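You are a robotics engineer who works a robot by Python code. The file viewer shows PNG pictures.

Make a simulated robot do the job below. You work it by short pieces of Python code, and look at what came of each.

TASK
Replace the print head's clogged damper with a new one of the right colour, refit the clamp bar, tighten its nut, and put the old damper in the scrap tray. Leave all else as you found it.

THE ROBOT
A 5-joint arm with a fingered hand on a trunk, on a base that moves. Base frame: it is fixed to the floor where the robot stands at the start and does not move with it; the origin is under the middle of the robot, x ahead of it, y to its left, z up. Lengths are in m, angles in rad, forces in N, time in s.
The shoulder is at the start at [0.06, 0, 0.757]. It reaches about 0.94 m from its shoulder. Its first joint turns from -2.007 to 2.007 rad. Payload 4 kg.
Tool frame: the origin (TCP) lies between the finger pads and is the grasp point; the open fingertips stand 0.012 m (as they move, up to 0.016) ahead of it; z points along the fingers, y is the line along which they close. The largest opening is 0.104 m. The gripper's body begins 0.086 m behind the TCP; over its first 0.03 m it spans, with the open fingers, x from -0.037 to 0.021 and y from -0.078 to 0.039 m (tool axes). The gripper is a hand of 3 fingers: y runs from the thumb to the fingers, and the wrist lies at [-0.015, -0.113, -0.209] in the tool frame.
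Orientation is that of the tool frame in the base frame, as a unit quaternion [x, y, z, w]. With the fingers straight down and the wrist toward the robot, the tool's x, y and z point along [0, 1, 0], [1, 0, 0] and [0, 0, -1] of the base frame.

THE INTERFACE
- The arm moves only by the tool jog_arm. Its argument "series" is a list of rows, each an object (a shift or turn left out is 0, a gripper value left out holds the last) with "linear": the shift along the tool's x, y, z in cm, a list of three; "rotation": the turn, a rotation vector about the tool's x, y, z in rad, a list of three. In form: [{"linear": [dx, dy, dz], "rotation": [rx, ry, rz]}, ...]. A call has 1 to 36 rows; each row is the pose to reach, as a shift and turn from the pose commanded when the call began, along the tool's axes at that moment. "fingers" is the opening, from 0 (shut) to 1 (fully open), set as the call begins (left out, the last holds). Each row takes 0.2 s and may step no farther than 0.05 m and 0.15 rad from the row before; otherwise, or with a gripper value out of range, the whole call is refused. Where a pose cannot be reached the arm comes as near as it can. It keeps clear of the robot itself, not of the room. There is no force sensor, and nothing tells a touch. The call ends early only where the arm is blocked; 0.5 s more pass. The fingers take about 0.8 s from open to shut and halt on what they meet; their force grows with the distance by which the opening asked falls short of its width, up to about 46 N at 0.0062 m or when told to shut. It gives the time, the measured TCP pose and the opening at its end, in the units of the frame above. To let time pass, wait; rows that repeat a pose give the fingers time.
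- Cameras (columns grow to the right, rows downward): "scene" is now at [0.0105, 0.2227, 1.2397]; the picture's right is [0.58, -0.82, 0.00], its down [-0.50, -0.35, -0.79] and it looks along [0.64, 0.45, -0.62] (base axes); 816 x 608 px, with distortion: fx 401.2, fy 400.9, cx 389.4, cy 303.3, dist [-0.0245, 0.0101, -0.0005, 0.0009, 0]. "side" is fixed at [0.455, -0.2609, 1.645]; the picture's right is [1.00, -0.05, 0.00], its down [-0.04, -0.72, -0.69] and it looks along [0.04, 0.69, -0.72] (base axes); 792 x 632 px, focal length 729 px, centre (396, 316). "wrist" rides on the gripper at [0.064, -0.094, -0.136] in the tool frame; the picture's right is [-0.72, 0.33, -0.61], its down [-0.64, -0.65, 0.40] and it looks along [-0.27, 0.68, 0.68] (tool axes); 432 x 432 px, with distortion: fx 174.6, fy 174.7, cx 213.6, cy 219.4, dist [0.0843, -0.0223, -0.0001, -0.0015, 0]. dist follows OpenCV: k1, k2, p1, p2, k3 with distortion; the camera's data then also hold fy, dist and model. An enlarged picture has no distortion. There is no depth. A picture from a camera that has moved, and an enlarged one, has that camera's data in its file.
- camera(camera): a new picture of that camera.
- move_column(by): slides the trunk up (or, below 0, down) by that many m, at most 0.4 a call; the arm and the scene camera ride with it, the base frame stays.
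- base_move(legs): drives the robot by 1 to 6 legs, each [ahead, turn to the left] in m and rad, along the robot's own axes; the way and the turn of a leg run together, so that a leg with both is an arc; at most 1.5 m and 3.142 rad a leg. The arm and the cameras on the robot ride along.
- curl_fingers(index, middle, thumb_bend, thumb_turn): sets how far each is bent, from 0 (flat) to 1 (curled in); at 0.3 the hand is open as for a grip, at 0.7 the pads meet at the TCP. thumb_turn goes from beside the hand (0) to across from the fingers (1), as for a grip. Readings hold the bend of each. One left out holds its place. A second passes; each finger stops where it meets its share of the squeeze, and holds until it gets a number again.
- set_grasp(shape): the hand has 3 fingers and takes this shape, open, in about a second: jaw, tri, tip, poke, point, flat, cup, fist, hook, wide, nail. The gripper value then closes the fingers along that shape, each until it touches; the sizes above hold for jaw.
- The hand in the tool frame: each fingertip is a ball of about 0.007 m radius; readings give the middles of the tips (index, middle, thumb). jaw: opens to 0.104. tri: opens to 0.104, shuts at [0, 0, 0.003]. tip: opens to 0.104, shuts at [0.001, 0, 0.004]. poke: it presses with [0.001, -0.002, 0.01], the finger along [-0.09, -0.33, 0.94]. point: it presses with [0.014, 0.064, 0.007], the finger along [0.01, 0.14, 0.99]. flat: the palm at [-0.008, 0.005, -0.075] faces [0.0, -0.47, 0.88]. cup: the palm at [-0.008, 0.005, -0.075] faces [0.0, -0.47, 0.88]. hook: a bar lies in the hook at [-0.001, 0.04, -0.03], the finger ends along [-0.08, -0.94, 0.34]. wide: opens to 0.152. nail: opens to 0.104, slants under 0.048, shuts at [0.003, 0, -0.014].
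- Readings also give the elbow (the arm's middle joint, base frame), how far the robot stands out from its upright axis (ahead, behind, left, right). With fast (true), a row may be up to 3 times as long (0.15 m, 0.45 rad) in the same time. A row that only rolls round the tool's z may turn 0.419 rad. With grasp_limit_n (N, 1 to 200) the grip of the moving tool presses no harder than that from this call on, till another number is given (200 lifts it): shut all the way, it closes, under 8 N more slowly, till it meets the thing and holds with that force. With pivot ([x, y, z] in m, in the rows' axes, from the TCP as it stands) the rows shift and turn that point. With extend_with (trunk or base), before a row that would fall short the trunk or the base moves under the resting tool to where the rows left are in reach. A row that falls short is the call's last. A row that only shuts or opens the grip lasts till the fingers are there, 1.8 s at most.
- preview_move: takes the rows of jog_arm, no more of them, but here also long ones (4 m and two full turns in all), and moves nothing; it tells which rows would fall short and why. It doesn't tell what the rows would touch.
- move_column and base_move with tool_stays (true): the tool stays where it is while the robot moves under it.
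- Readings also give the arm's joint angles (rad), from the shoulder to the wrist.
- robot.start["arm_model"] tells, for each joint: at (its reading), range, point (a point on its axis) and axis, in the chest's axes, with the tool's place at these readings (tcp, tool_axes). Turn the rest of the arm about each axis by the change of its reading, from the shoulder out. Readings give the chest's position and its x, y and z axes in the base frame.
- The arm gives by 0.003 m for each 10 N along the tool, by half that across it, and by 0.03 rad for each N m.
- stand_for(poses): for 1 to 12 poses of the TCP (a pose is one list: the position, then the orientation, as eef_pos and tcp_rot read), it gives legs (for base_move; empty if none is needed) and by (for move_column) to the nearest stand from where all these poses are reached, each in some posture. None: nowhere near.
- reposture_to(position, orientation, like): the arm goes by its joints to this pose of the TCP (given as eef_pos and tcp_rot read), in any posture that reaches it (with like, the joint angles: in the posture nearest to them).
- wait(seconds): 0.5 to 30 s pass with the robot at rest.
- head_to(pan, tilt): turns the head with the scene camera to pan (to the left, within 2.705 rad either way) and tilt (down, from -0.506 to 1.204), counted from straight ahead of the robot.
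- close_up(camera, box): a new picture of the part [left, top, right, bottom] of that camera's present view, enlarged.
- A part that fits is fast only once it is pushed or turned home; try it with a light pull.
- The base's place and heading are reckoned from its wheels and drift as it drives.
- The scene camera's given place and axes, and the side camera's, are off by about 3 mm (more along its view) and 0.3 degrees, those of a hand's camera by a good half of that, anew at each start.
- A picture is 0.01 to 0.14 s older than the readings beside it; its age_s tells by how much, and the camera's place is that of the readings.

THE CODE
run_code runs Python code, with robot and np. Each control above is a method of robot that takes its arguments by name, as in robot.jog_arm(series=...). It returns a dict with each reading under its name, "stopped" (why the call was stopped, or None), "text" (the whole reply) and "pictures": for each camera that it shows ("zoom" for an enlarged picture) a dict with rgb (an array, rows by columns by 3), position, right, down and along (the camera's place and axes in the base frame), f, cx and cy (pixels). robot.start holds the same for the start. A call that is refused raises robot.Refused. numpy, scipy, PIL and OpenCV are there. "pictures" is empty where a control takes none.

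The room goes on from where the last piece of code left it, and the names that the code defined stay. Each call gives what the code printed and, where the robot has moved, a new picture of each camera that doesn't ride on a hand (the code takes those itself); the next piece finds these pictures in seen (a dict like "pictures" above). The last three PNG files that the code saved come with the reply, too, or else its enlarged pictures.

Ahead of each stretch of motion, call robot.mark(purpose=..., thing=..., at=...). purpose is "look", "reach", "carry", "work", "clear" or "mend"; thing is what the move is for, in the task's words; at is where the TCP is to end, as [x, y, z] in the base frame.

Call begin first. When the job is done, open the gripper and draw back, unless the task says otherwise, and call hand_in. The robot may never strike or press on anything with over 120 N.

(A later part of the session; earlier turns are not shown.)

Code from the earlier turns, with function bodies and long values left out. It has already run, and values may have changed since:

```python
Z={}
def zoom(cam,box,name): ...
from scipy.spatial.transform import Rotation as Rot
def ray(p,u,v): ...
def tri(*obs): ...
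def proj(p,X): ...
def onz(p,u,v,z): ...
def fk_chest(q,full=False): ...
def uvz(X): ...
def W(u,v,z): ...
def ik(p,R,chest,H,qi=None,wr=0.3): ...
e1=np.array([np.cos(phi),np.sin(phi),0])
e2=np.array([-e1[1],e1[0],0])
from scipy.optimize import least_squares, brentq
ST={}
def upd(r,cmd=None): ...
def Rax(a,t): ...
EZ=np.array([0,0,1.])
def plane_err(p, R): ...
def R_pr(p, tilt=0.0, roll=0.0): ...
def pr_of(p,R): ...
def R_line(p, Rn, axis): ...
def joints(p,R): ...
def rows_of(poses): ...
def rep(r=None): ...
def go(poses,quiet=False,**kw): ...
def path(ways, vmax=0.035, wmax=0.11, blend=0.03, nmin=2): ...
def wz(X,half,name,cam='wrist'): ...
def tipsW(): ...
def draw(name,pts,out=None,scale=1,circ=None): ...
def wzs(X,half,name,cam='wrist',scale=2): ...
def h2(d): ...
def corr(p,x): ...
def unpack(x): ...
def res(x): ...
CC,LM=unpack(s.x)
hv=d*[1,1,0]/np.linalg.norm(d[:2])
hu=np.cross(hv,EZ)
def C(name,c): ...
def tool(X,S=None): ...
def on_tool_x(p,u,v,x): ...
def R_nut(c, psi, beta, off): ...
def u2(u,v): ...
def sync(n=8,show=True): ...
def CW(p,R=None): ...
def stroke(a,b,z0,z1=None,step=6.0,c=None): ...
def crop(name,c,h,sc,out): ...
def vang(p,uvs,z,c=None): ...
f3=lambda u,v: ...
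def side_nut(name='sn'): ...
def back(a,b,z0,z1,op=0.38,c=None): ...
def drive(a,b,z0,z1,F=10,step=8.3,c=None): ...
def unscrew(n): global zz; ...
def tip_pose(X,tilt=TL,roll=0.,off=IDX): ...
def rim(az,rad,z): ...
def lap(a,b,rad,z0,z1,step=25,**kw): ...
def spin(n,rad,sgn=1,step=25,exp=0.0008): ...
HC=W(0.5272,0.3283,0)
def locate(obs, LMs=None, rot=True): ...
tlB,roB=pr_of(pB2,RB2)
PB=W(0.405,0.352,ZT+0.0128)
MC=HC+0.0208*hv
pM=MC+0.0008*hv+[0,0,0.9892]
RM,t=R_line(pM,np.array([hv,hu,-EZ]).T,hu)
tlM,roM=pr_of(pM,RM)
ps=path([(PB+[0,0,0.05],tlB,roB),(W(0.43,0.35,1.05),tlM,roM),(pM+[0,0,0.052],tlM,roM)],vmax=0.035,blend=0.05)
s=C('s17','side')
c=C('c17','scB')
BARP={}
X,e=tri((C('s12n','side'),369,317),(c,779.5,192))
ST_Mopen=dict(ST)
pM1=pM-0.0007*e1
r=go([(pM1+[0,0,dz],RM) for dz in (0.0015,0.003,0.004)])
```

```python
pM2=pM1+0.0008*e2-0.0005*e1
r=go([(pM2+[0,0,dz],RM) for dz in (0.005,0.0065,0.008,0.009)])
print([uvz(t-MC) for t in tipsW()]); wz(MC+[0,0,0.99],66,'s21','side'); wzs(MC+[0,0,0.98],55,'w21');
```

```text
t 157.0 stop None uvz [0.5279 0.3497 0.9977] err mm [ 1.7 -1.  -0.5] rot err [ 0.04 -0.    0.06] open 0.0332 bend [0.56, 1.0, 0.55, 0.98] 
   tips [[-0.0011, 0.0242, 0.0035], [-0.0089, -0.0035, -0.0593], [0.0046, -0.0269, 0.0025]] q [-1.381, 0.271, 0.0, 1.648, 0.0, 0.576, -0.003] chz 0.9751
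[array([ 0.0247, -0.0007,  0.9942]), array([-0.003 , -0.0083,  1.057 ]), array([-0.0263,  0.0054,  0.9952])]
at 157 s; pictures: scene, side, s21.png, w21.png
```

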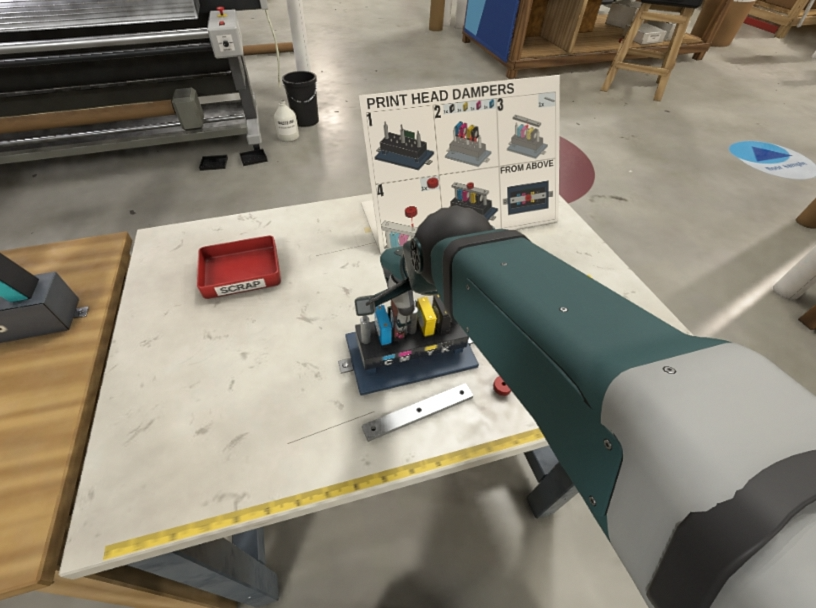

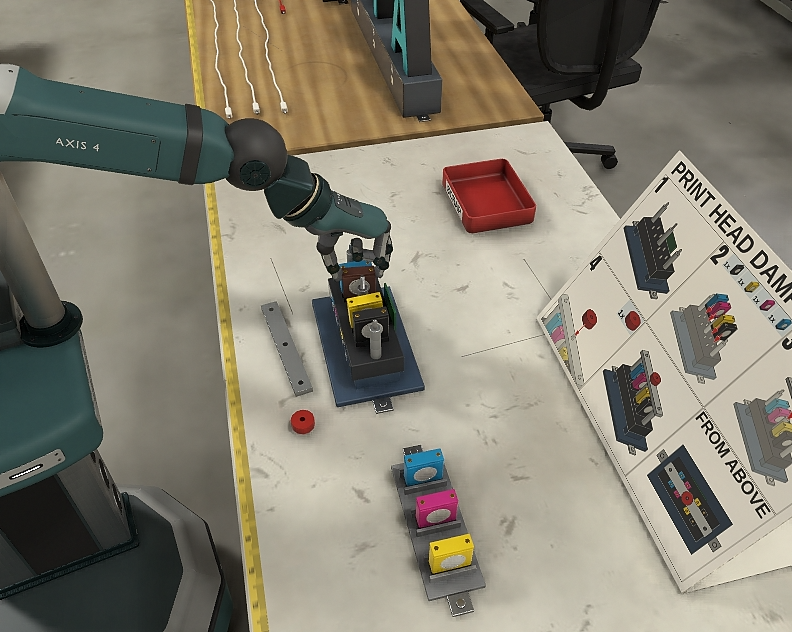

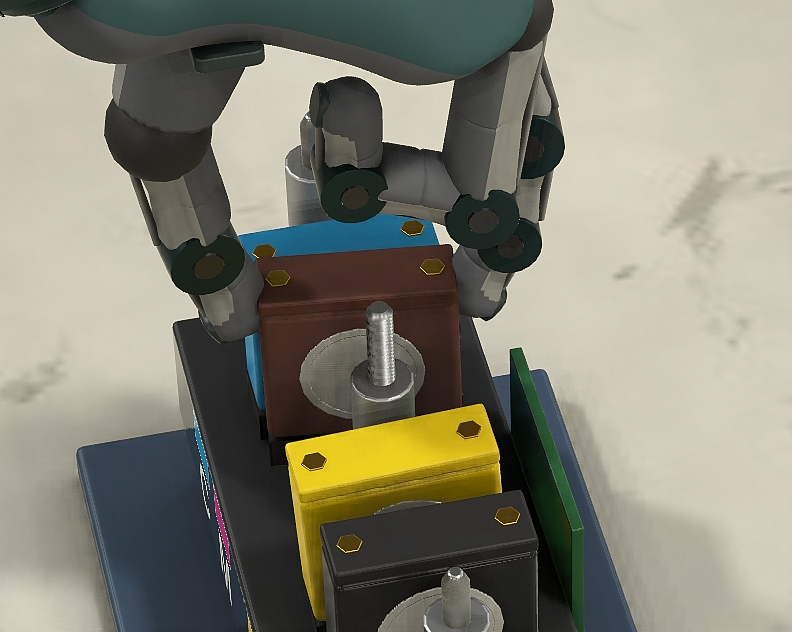

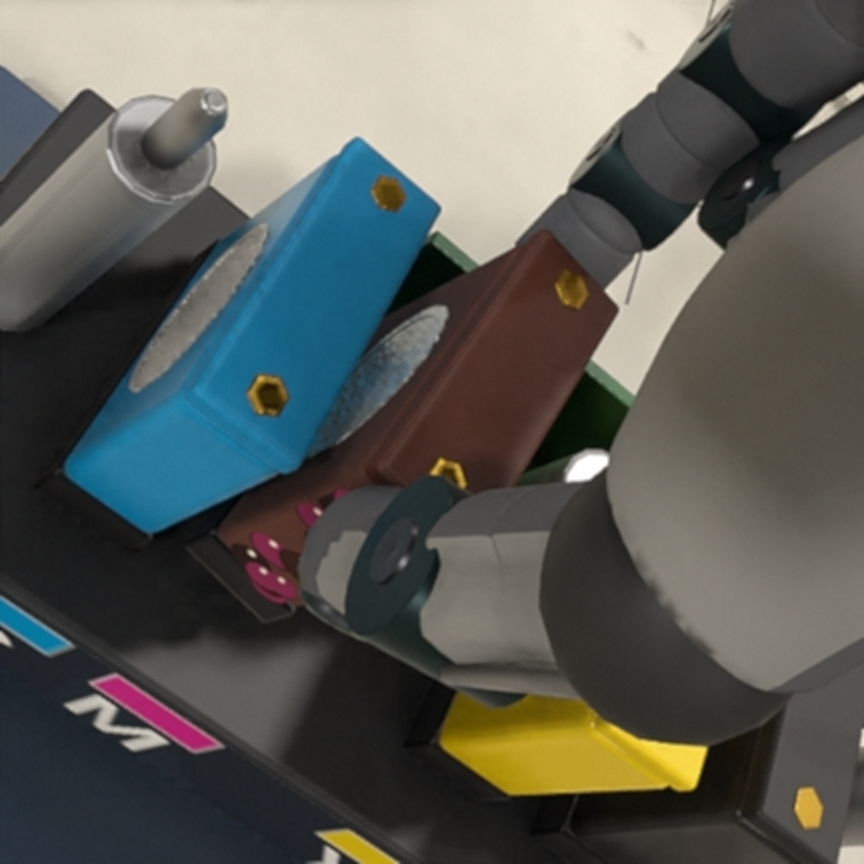

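```python
PD=W(0.66,0.40,0.882+0.0465)
robot.mark(purpose='carry',thing='old damper',at=PD.tolist())
up=[(pM2+[0,0,dz],RM) for dz in (0.011,0.016,0.026,0.04,0.055)]
r=go(up,fingers=0.0,grasp_limit_n=10)
wzs(ST['p']-[0,0,0.02],60,'w22'); wz(MC+[0,0,1.0],66,'s22','side')
```

```text
t 158.4 stop None uvz [0.5273 0.3513 1.0431] err mm [ 1.1  0.6 -1.1] rot err [ 0.04 -0.    0.06] open 0.0378 bend [0.56, 1.0, 0.55, 1.0] 
   tips [[-0.0001, 0.0253, 0.0037], [-0.0089, -0.0035, -0.0593], [0.0006, -0.0281, 0.0036]] q [-1.381, 0.246, 0.0, 1.55, 0.0, 0.7, -0.003] chz 0.975
at 158 s; pictures: scene, side, w22.png, s22.png
```

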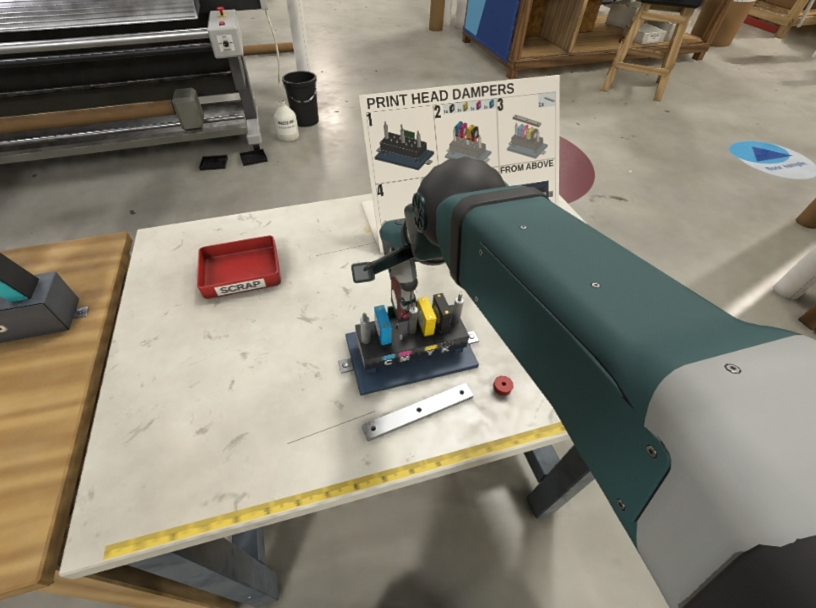

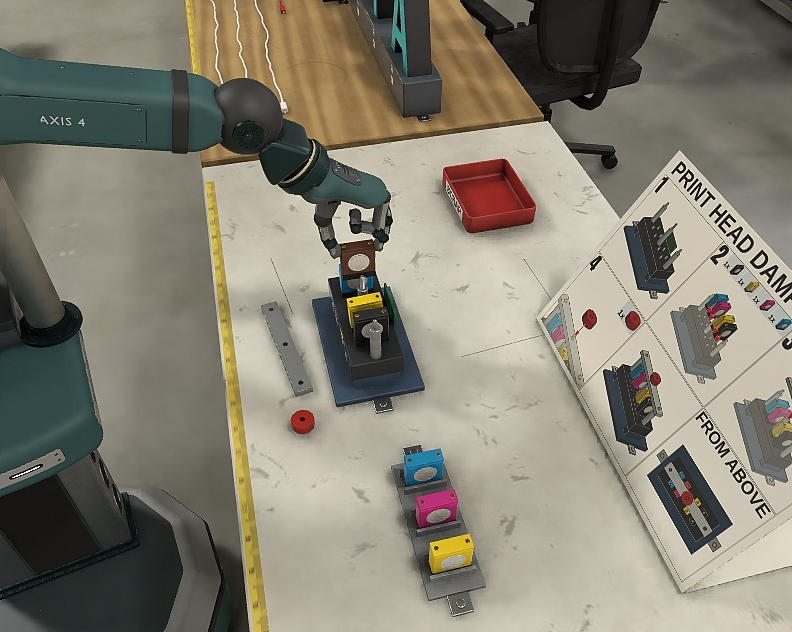

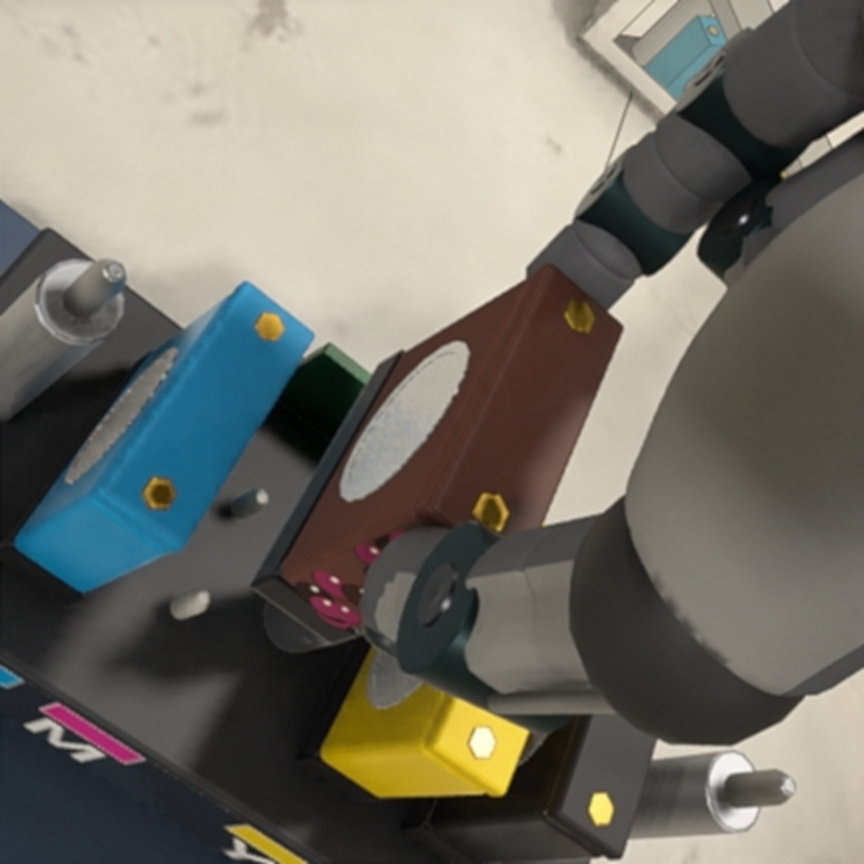

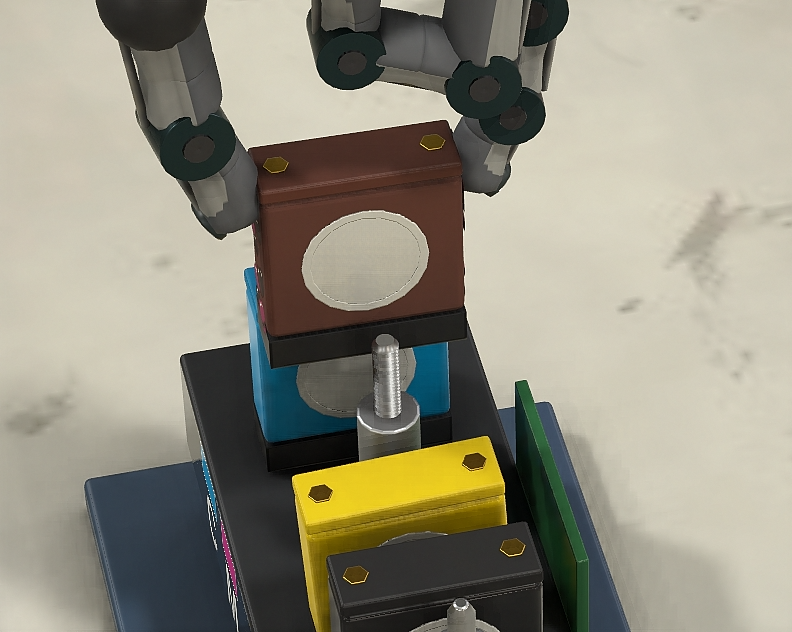

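```python
DM={'sf':(-.017,0,0),'sb':(.017,0,0),'bfR':(-.0218,-.007,-.0505),'bbR':(.0218,-.007,-.0505),'bfL':(-.0218,.007,-.0505),'bbL':(.0218,.007,-.0505),'wR':(0,-.0075,-.0225),'wL':(0,.0075,-.0225)}
RH=np.array([hu,hv,EZ]).T
def fitpose(obs,M,p0,Rb=None,show=True,ref=None):
    Rb=RH if Rb is None else Rb
    f=lambda x:np.concatenate([proj(p,p0+x[:3]+Rb@Rot.from_rotvec(x[3:]).as_matrix()@np.array(M[k]))-uv for p,d in obs for k,uv in d.items()])
    s=least_squares(f,np.zeros(6),x_scale=[1e-3]*3+[.02]*3)
    if show: print('pos',uvz(p0+s.x[:3]) if ref is None else (1000*RH.T@(p0+s.x[:3]-ref)).round(2),'rot deg',np.degrees(s.x[3:]).round(1),'res',s.fun.round(1))
    return p0+s.x[:3],Rb@Rot.from_rotvec(s.x[3:]).as_matrix()
pD,RD=fitpose([(C('s22','side'),{'sf':(275,164),'sb':(432,142),'bfR':(272,367),'bbR':(467,338),'wR':(366,260)}),(CW(Z['w22']),h2({'sf':(490,511),'sb':(579,316),'bfL':(251,585),'wL':(405,420)}))],DM,ST['p'])
print(tool(pD))
# same model on the seated cyan damper, as a check
fitpose([(CW(Z['w18'],ST_Mopen['R']),h2({'sf':(265,395),'sb':(387,189),'bfL':(20,489),'bfR':(116,560),'wL':(190,307)})),(C('c18','scB'),{'sf':(310,328),'bfL':(286,469),'bfR':(347,457)})],DM,(LM['Cf']+LM['Cb'])/2,ref=(LM['Cf']+LM['Cb'])/2);
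```

```text
pos [0.5268 0.3502 1.0476] rot deg [-0.8 -0.1 -1.1] res [ 0.1  1.2  1.4  0.2 -0.7  1.1  0.6  0.2 -0.8 -2.8 -1.1  1.   0.6 -0.7
 -1.3  1.   1.4 -0.8]
[-0.0012 -0.0005 -0.0045]
pos [ 0.26  0.18 -0.21] rot deg [-0.5 -0.7  0.5] res [-0.   0.7  0.4 -1.8  2.7  3.9 -2.6 -2.2  3.7 -1.  -0.9  1.2  3.3  1.3
 -4.7  0.9]
at 158 s; pictures: none, as the robot has not moved
```

```python
ZT=0.882; PD=W(0.66,0.40,ZT+0.046)
ps=path([(pM2+[0,0,0.075],tlM,roM),(PD+[0,0,0.13],tlM,roM),(PD+[0,0,0.006],tlM,roM)],vmax=0.03,blend=0.04)
ps+=[(PD+[0,0,dz],R_pr(PD,tlM,roM)) for dz in (0.002,0,-0.0005)]
print(robot.preview_move(series=rows_of(ps))['text'])
r=go(ps); wzs(ST['p']-[0,0,0.02],60,'w23'); wz(PD,66,'s23','side');
```

```text
every row is in reach
fingertips at the last pose, as now bent (base frame): [[0.598, 0.524, 0.922], [0.573, 0.509, 0.985], [0.547, 0.511, 0.923]]
t 161.5 stop None uvz [0.6625 0.4001 0.9266] err mm [ 2.5  0.1 -0.9] rot err [ 0.03 -0.16 -0.19] open 0.0371 bend [0.56, 1.0, 0.55, 1.0] 
   tips [[-0.0001, 0.0253, 0.0037], [-0.0089, -0.0035, -0.0593], [-0.0016, -0.0288, 0.0033]] q [-1.452, 0.749, 0.0, 1.103, 0.0, 0.644, 0.0] chz 0.9751
at 162 s; pictures: scene, side, w23.png, s23.png
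```

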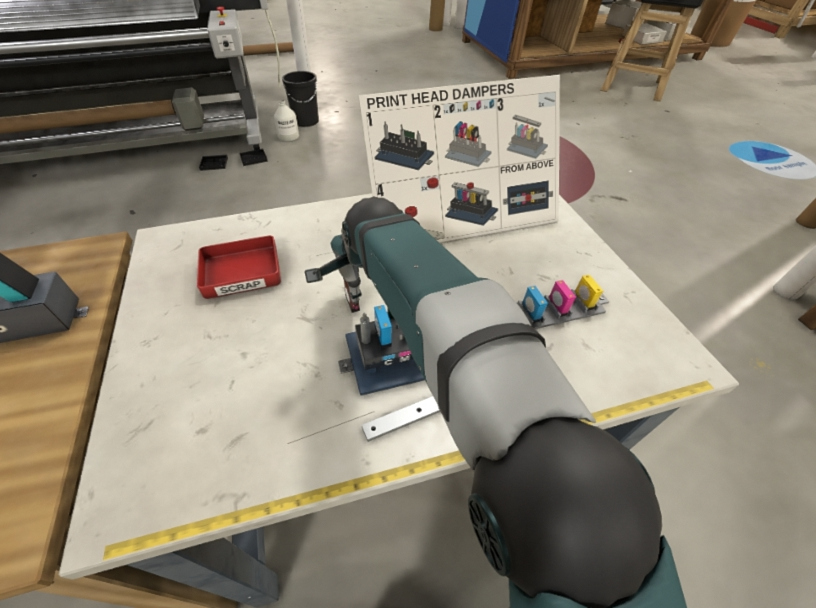

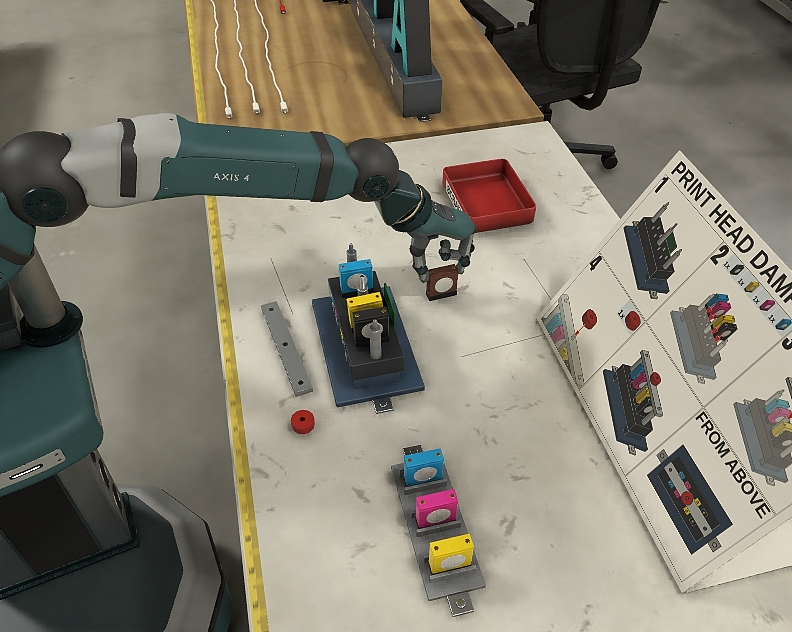

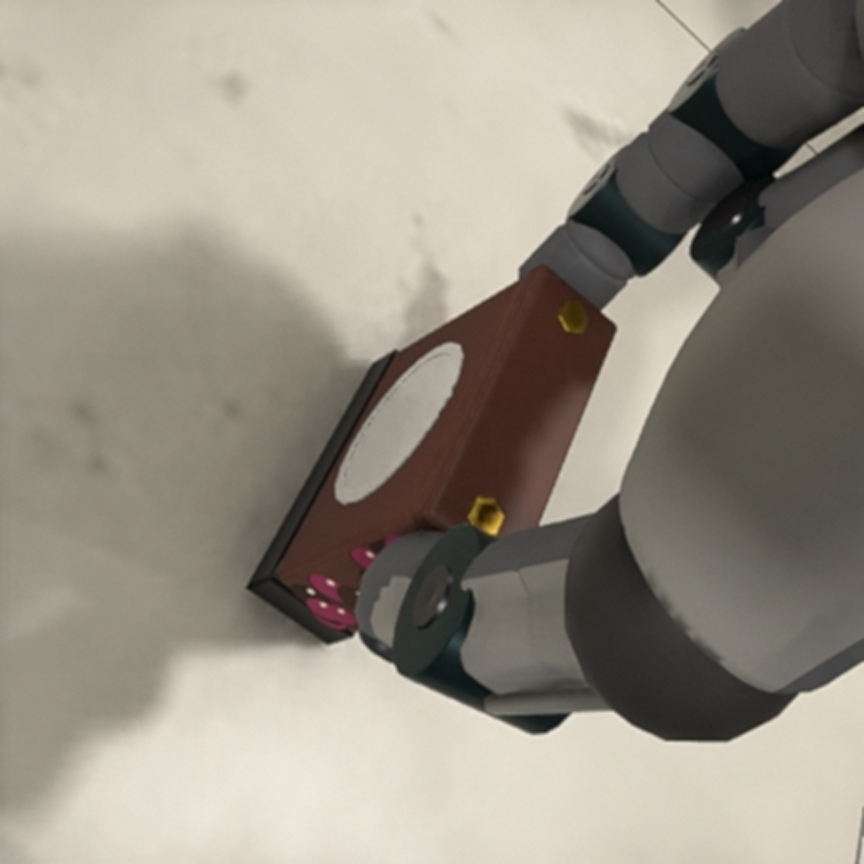

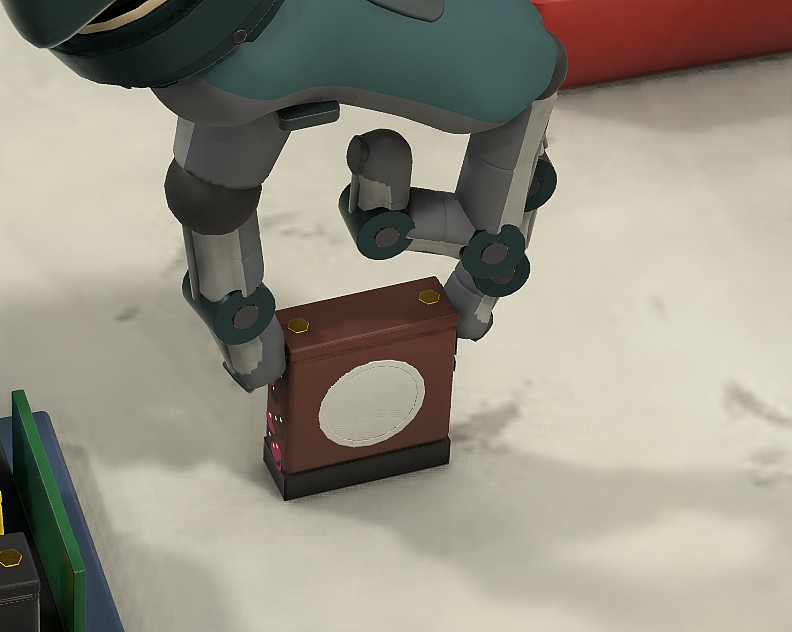

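```python
robot.mark(purpose='clear',thing='old damper',at=(PD+[0,0,0.06]).tolist())
r=go([(ST['cp'],ST['cR'])]*2,fingers=0.58,quiet=True)
SP=(LM['smf']+LM['smb'])/2; dist=-((SP-MC)@hv)/-(ST['ax'][0]@hv); shift=dist*ST['ax'][0]; print(dist,uvz(SP-shift))
pre=(SP-shift)*[1,1,0]+[0,0,1.06]
robot.mark(purpose='reach',thing='new magenta damper',at=(SP).tolist())
ps=path([(PD+[0,0,0.135],tlM,roM),(pre,tlM,roM)],vmax=0.035,blend=0.06)
r=go(ps)
wz(PD,66,'s24','side'); wzs(MC+[0,0,0.96],55,'w24'); wz(MC+[0,0,0.97],68,'c24','scene'); ST24=dict(ST)
```

```text
0.3135946318231343 [0.4889 0.3495 0.938 ]
t 165.4 stop None uvz [0.4906 0.3488 1.0577] err mm [ 1.7 -0.7 -2.3] rot err [ 0.04 -0.   -0.15] open 0.0619 bend [0.46, 0.93, 0.46, 1.0] 
   tips [[0.0, 0.0381, 0.004], [-0.0094, -0.0042, -0.0478], [0.0001, -0.0385, 0.0033]] q [-1.377, 0.131, 0.0, 1.656, 0.0, 0.709, 0.0] chz 0.975
at 165 s; pictures: scene, side, s24.png, w24.png, c24.png
```

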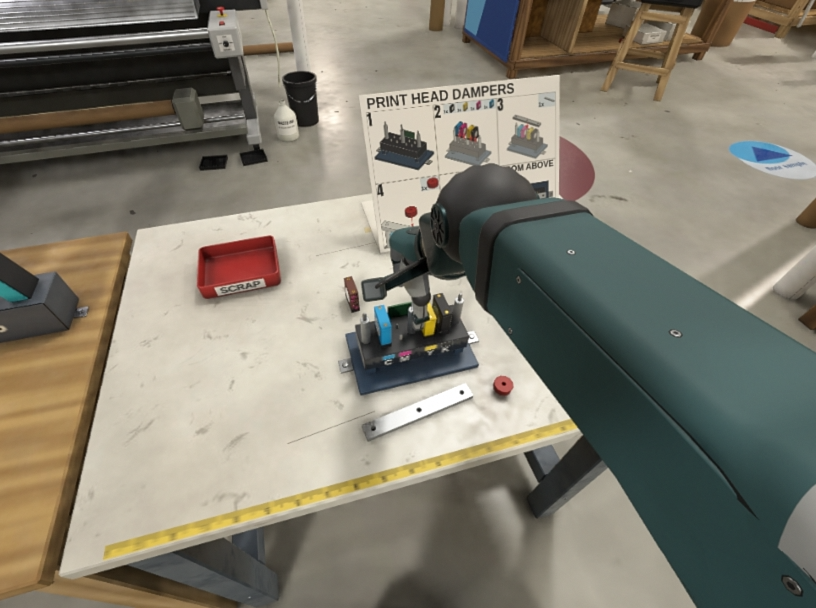

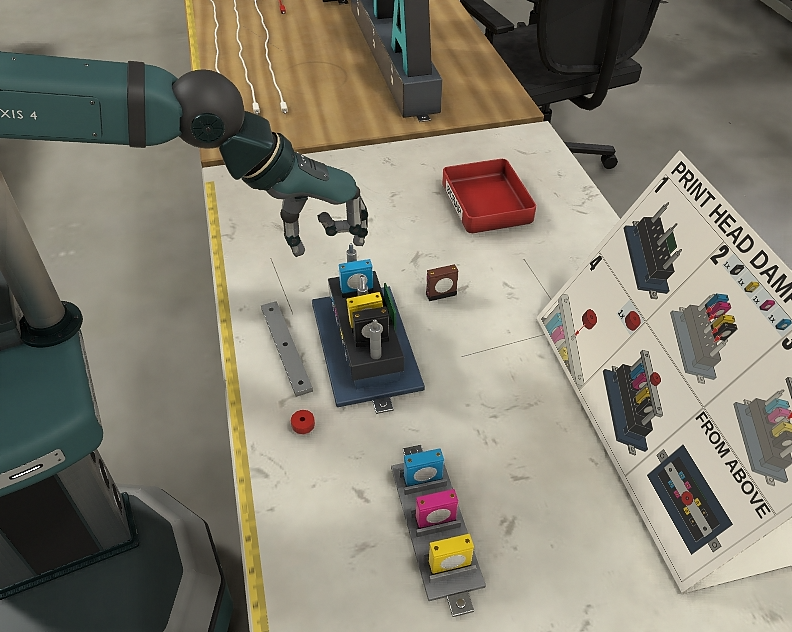

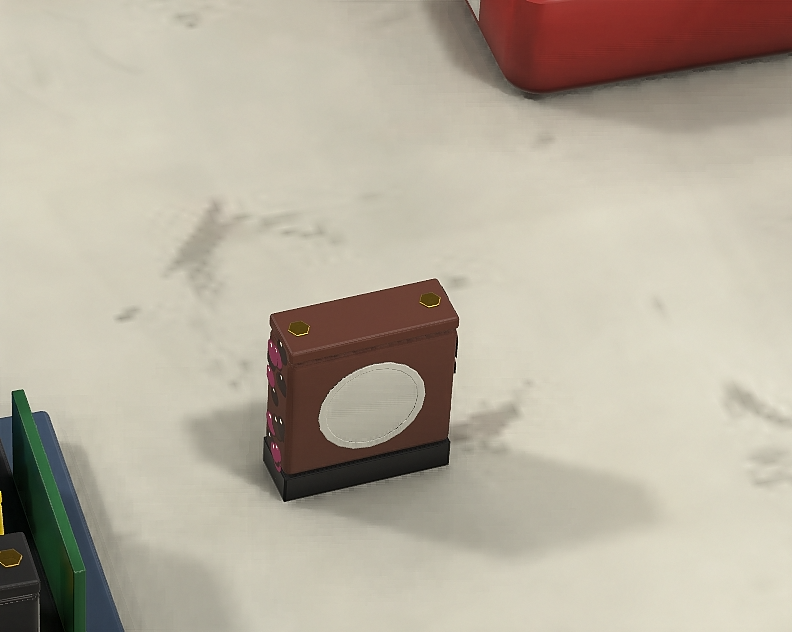

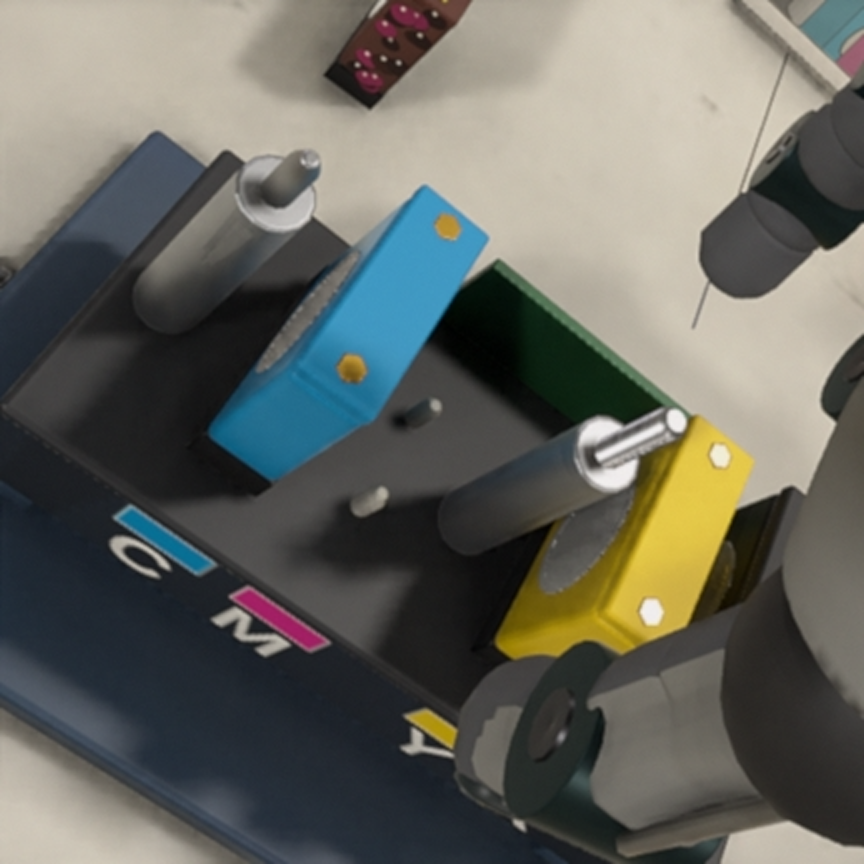

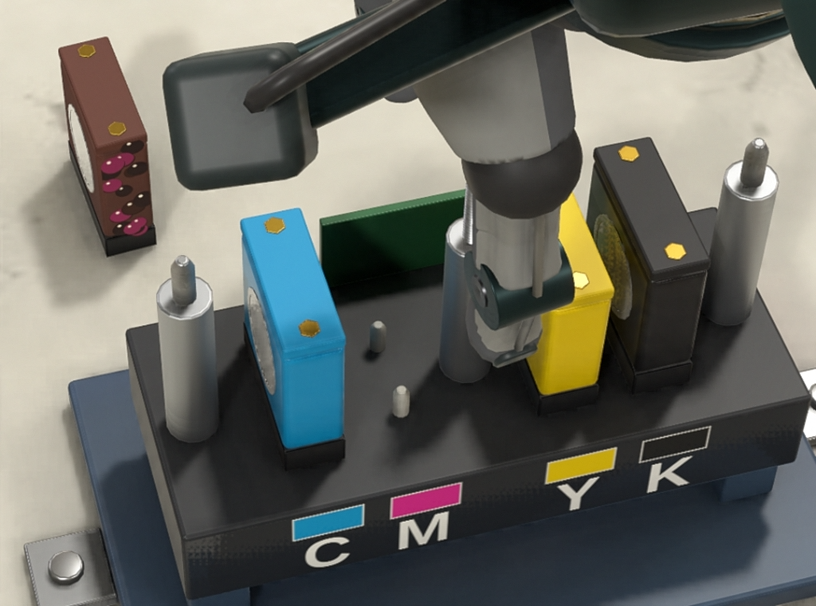

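```python
c=C('c24','scB'); w=CW(Z['w24'])
x=locate([(w,h2({'Cf':(351,368),'Cb':(447,227),'pinC':(310,160),'stud':(675,421)}))])
x2=locate([(c,{'Cf':(309,328),'Cb':(275,226),'pinC':(182,260),'pinK':(758,143),'Kf':(676,251),'Kb':(629,153),'boltC':(65,565)})])
for k,a,b in [('spf',(401,389),(383,492)),('spb',(378,324),(436,405))]:
    Xa=onz(c,*a,0.9505); Xb=onz(w,*u2(*b),0.9505+x[2])-x[:3]; print(k,(1000*RH.T@(Xa-MC)).round(1),(1000*RH.T@(Xb-MC)).round(1))
for k,a,b in [('Of',(117,129),(298.5,328)),('Ob',(86,50),(429.5,299.5))]:
    LM[k],e=tri((c,*a),(C('s24','side'),*b)); print(k,uvz(LM[k]),e)
STB=dict(ST)
Rb0=ST['ax'].T.copy(); ch0=ST['ch'].copy()
def rebase(r):
    # the commanded pose rides with the base
    A0,c0=ST['ax'].T.copy(),ST['ch'].copy(); upd(r); A=ST['ax'].T@np.linalg.inv(A0); U,_,Vt=np.linalg.svd(A); A=U@Vt
    ST['cp']=ST['ch']+A@(ST['cp']-c0); ST['cR']=A@ST['cR']; sync(10)
r=robot.base_move(legs=[[0.3136,0]]); print(r['stopped'],r['robot x, y, heading']); rebase(r); rep(); print('shoulder',uvz(ST['sh']))
wzs(SP,55,'w25'); wz(SP,66,'s25','side'); wz(SP,68,'c25','scene');
```

```text
shift mm [ 0.7  -0.07  1.09] yaw 0.51 rms 0.44
shift mm [-0.32  0.05  0.37] yaw 0.02 rms 0.42
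spf [-10.2   0.3 950.5] [-10.4   0.2 950.5]
spb [ 11.8   0.2 950.5] [ 11.2   0.1 950.5]
Of [0.6432 0.3977 0.9321] [0.0002, 0.0002]
Ob [0.677  0.3998 0.9323] [0.0, 0.0]
None [-0.0351, 0.0958, -1.197]
sync [ 3.3 -1.4 -1.7] [ 0.07  0.04 -0.16]
t 167.5 stop None uvz [0.5446 0.0469 1.0589] err mm [-0.2  1.2  0.2] rot err [-0.11 -0.11 -0.12] open 0.0619 bend [0.46, 0.93, 0.46, 1.0] 
   tips [[0.0, 0.0381, 0.004], [-0.0094, -0.0042, -0.0478], [0.0001, -0.0385, 0.0033]] q [-1.377, 0.133, 0.0, 1.655, 0.0, 0.71, 0.0] chz 0.9754
shoulder [-0.0055  0.037   0.9754]
at 168 s; pictures: scene, side, w25.png, s25.png, c25.png
```

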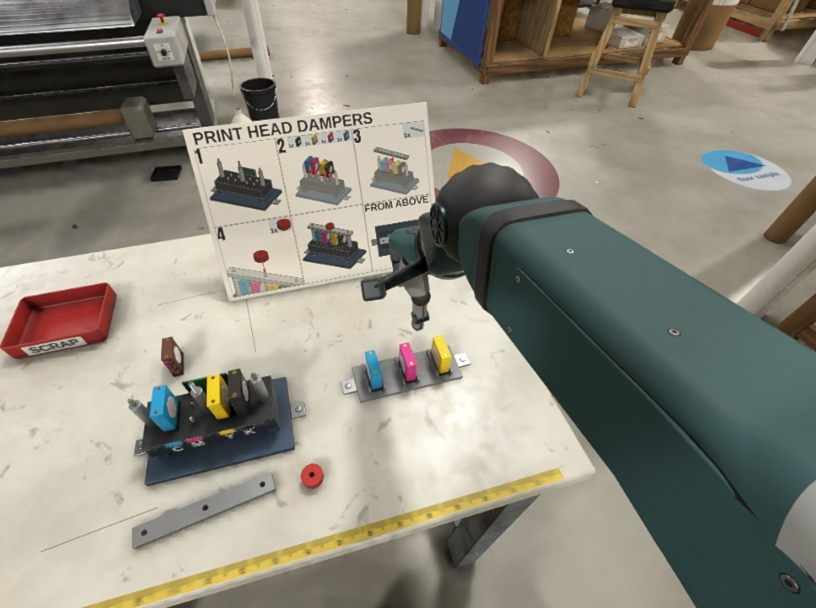

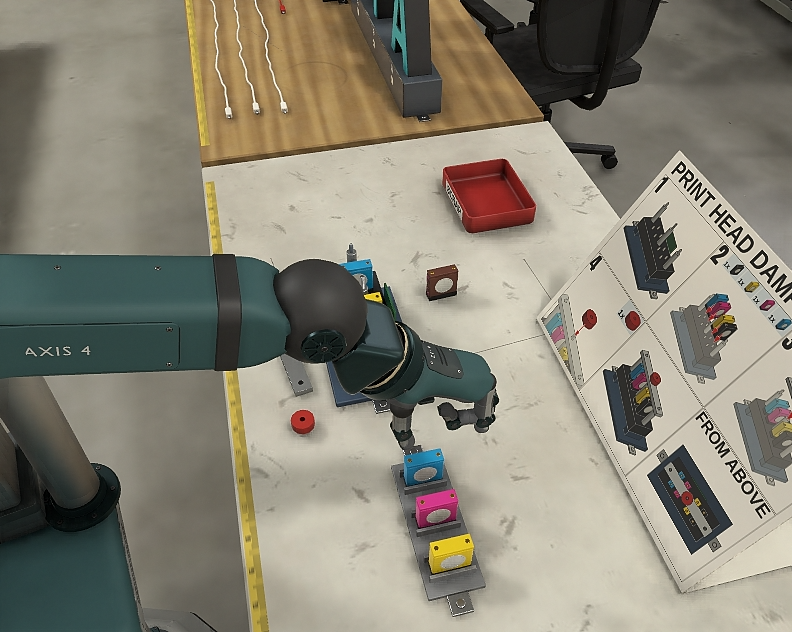

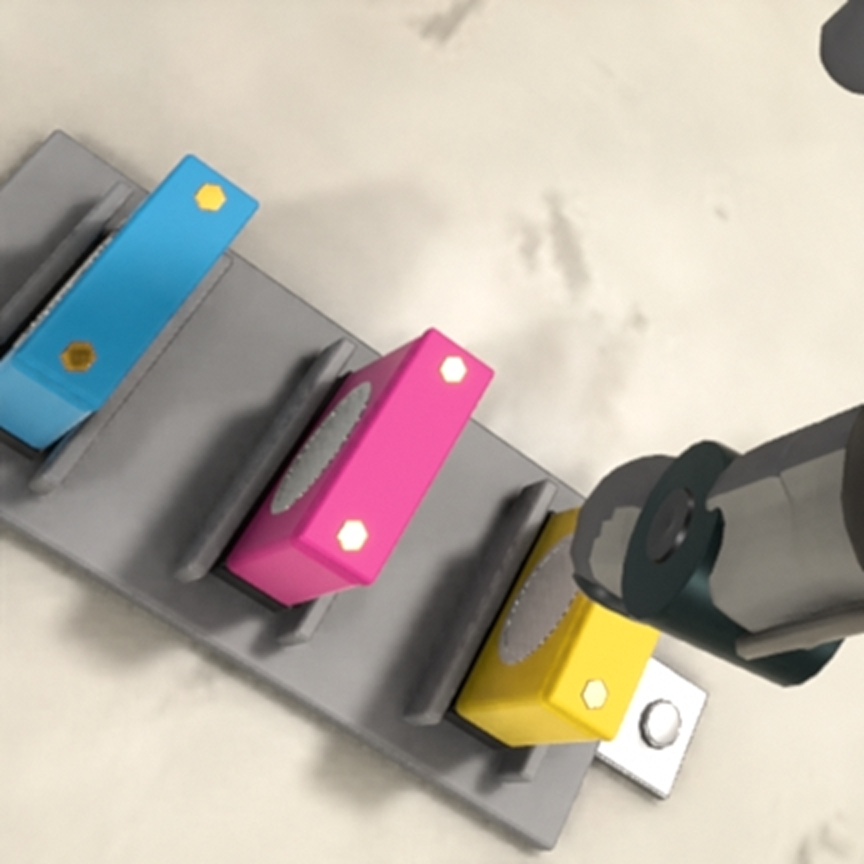

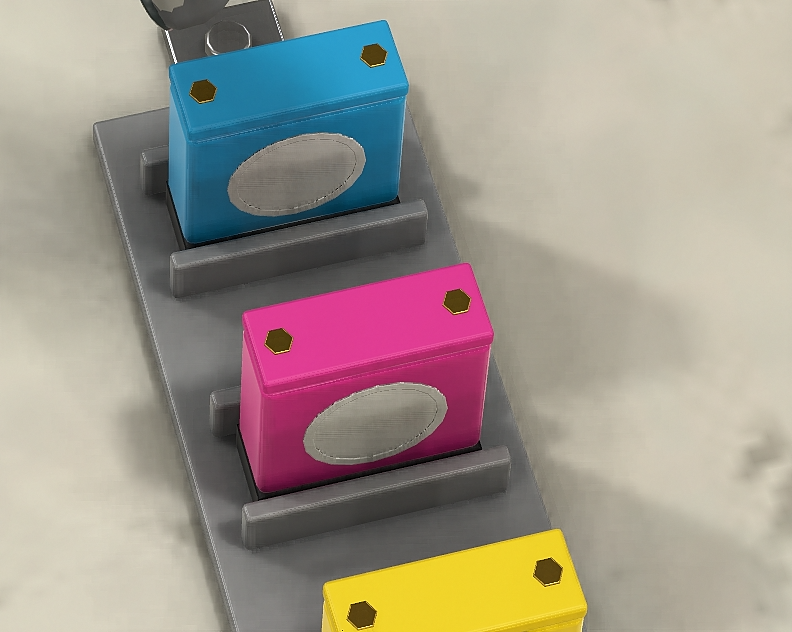

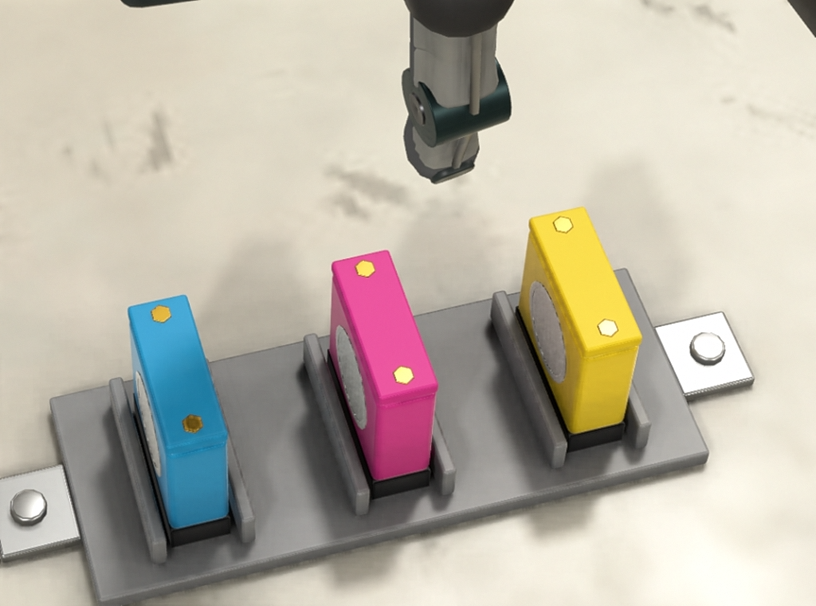

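```python
def apply(x,X): return HC+Rax(EZ,x[3])@(X-HC)+x[:3]
ow=(CW(Z['w25']),h2({'scf':(78,355),'scb':(209,196),'smf':(352,535),'smb':(453,369),'syf':(594,693),'boltR':(662,722)}))
oc=(C('c25','scB'),{'scf':(193,424),'scb':(161,314),'smf':(403,375),'smb':(365,269),'syf':(608,328),'syb':(563,225),'boltR':(708,347),'boltL':(28,506)})
for o in ([ow],[oc],[ow,oc]):
    xA=locate(o); print(uvz(apply(xA,SP)))
SPa=apply(xA,SP); hua=Rax(EZ,xA[3])@hu; hva=Rax(EZ,xA[3])@hv
pS=SPa+[0,0,-0.0035]+0.0003*hva; RS,t=R_line(pS,np.array([hva,hua,-EZ]).T,hua); tlS,roS=pr_of(pS,RS); print(np.degrees([t,tlS,roS]))
ps=path([(pS+[0,0,0.05],tlS,roS),(pS+[0,0,0.004],tlS,roS)],vmax=0.025)+[(pS+[0,0,0.001],RS)]
r=go(ps,fingers=0.56)
print([uvz(t-SPa) for t in tipsW()])
wzs(SPa-[0,0,0.01],55,'w26'); wz(SPa,66,'s26','side');
```

```text
shift mm [-3.55  2.54 -0.37] yaw 0.02 rms 0.26
[0.5413 0.0434 0.9376]
shift mm [-4.23  2.45  0.18] yaw 0.19 rms 0.54
[0.5415 0.0434 0.9382]
shift mm [-4.36  2.61  0.61] yaw 0.15 rms 0.61
[0.5411 0.0436 0.9386]
[-0.3073 -0.0011 -0.5106]
t 169.3 stop None uvz [0.5411 0.0461 0.9366] err mm [-0.1  2.3  0.5] rot err [ 0.15  0.01 -0.09] open 0.0582 bend [0.47, 0.93, 0.48, 1.0] 
   tips [[0.0, 0.0363, 0.0033], [-0.009, -0.0035, -0.0467], [0.0, -0.0371, 0.0024]] q [-1.374, 0.222, 0.0, 1.899, 0.0, 0.377, -0.007] chz 0.9754
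[array([ 0.0362,  0.0022, -0.0053]), array([-0.0036, -0.0063,  0.0447]), array([-0.0371,  0.0029, -0.0044])]
at 169 s; pictures: scene, side, w26.png, s26.png
```

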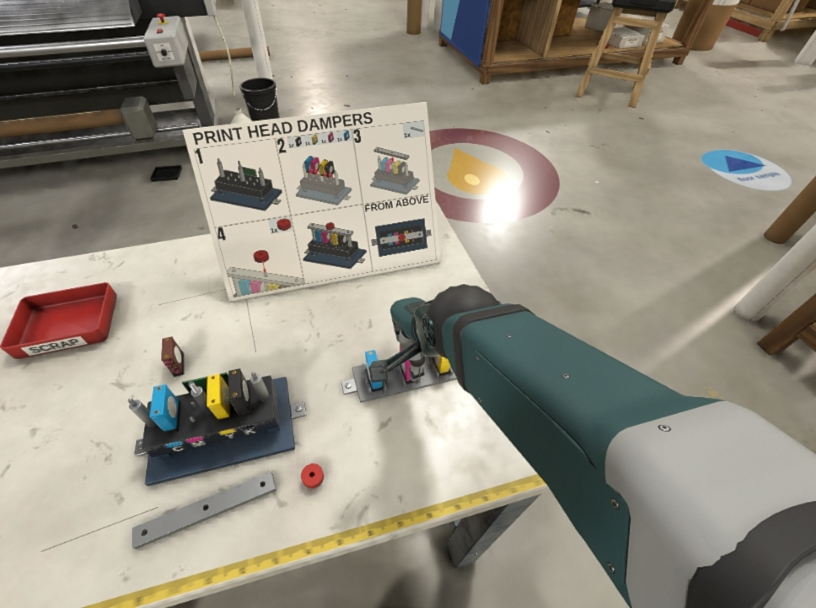

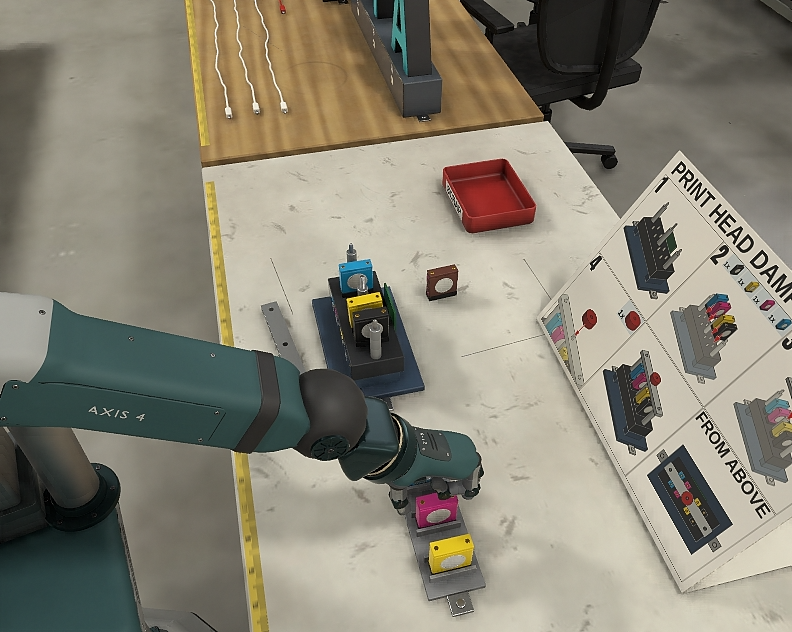

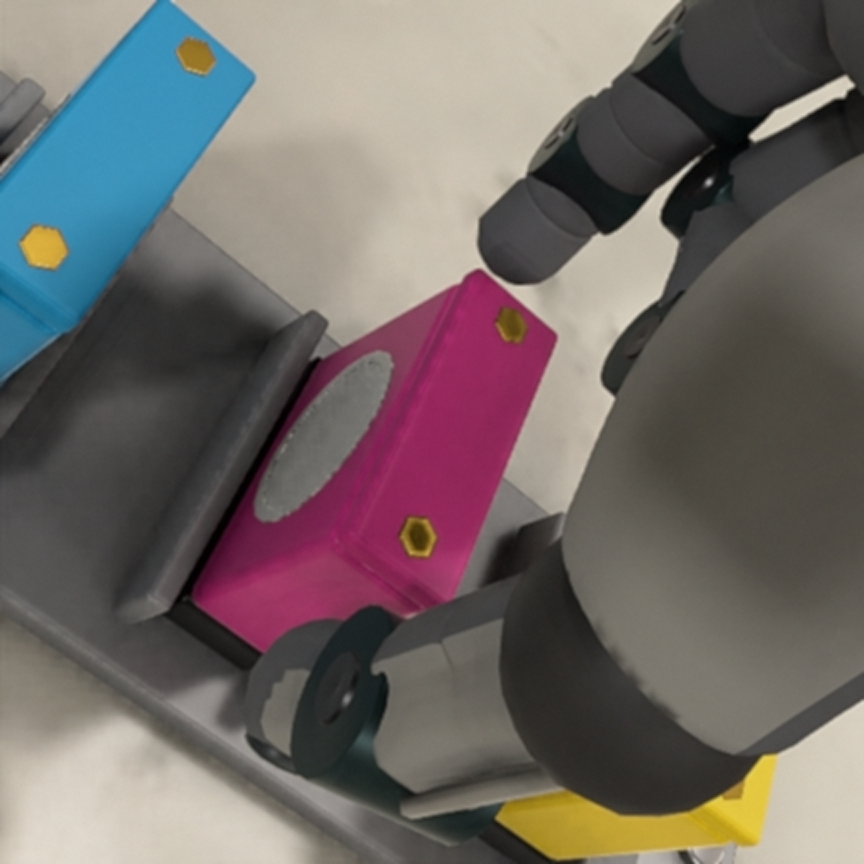

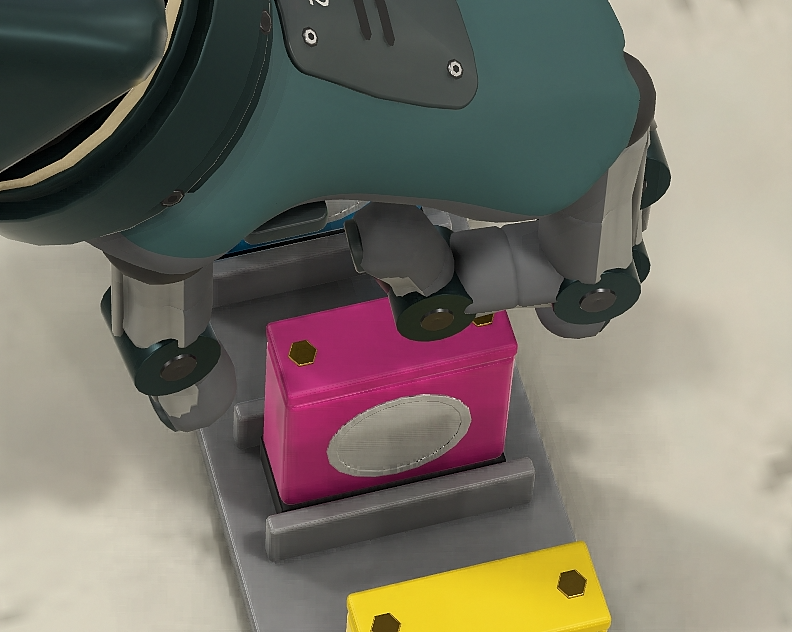

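```python
x=locate([(CW(Z['w26']),h2({'scf':(44,246),'scb':(195,55),'smf':(418,536),'smb':(510,324)}))])
Xs=apply(x,SP); print('damper top in tool',tool(Xs))
want=np.array([0.0,-0.001,-0.004]); dp=ST['R']@(tool(Xs)-want); print(uvz(dp))
pS1=ST['cp']+dp; RS1,_=R_line(pS1,ST['cR'],hua)
r=go([(pS1,RS1)]*2,quiet=True)
r=go([(pS1,RS1)]*5,fingers=0.0,grasp_limit_n=10)
robot.mark(purpose='carry',thing='new magenta damper',at=(MC+[0,0,0.9885]).tolist())
tlS,roS=pr_of(pS1,RS1)
ps=[(pS1+[0,0,dz],RS1) for dz in (0.002,0.007,0.015,0.028)]
r=go(ps+[(pS1+[0,0,dz],RS1) for dz in (0.05,0.08,0.11,0.135,0.15)])
wzs(ST['p']-[0,0,0.015],50,'w27'); wz(ST['p'],66,'s27','side'); wz(ST['p'],68,'c27','scene');
```

```text
shift mm [-3.78  2.94 -1.79] yaw 0.02 rms 0.35
damper top in tool [-0.0023  0.      0.0004]
[ 0.001  -0.0023 -0.0044]
t 172.0 stop None uvz [0.5423 0.0415 0.9323] err mm [ 0.2 -0.1  0.6] rot err [-0.01  0.04 -0.18] open 0.0391 bend [0.55, 0.99, 0.54, 1.0] 
   tips [[-0.0005, 0.0252, 0.0035], [-0.0084, -0.0026, -0.0554], [-0.0007, -0.0276, 0.0035]] q [-1.37, 0.23, 0.0, 1.901, 0.0, 0.368, -0.01] chz 0.9754
t 174.3 stop None uvz [0.5421 0.0431 1.0818] err mm [-0.   1.5  0.1] rot err [ 0.24  0.1  -0.09] open 0.0387 bend [0.56, 1.0, 0.55, 1.0] 
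   tips [[-0.0005, 0.0252, 0.0035], [-0.0089, -0.0013, -0.0585], [-0.0007, -0.0276, 0.0035]] q [-1.372, 0.119, 0.0, 1.602, 0.0, 0.775, -0.009] chz 0.9754
at 174 s; pictures: scene, side, w27.png, s27.png, c27.png
```

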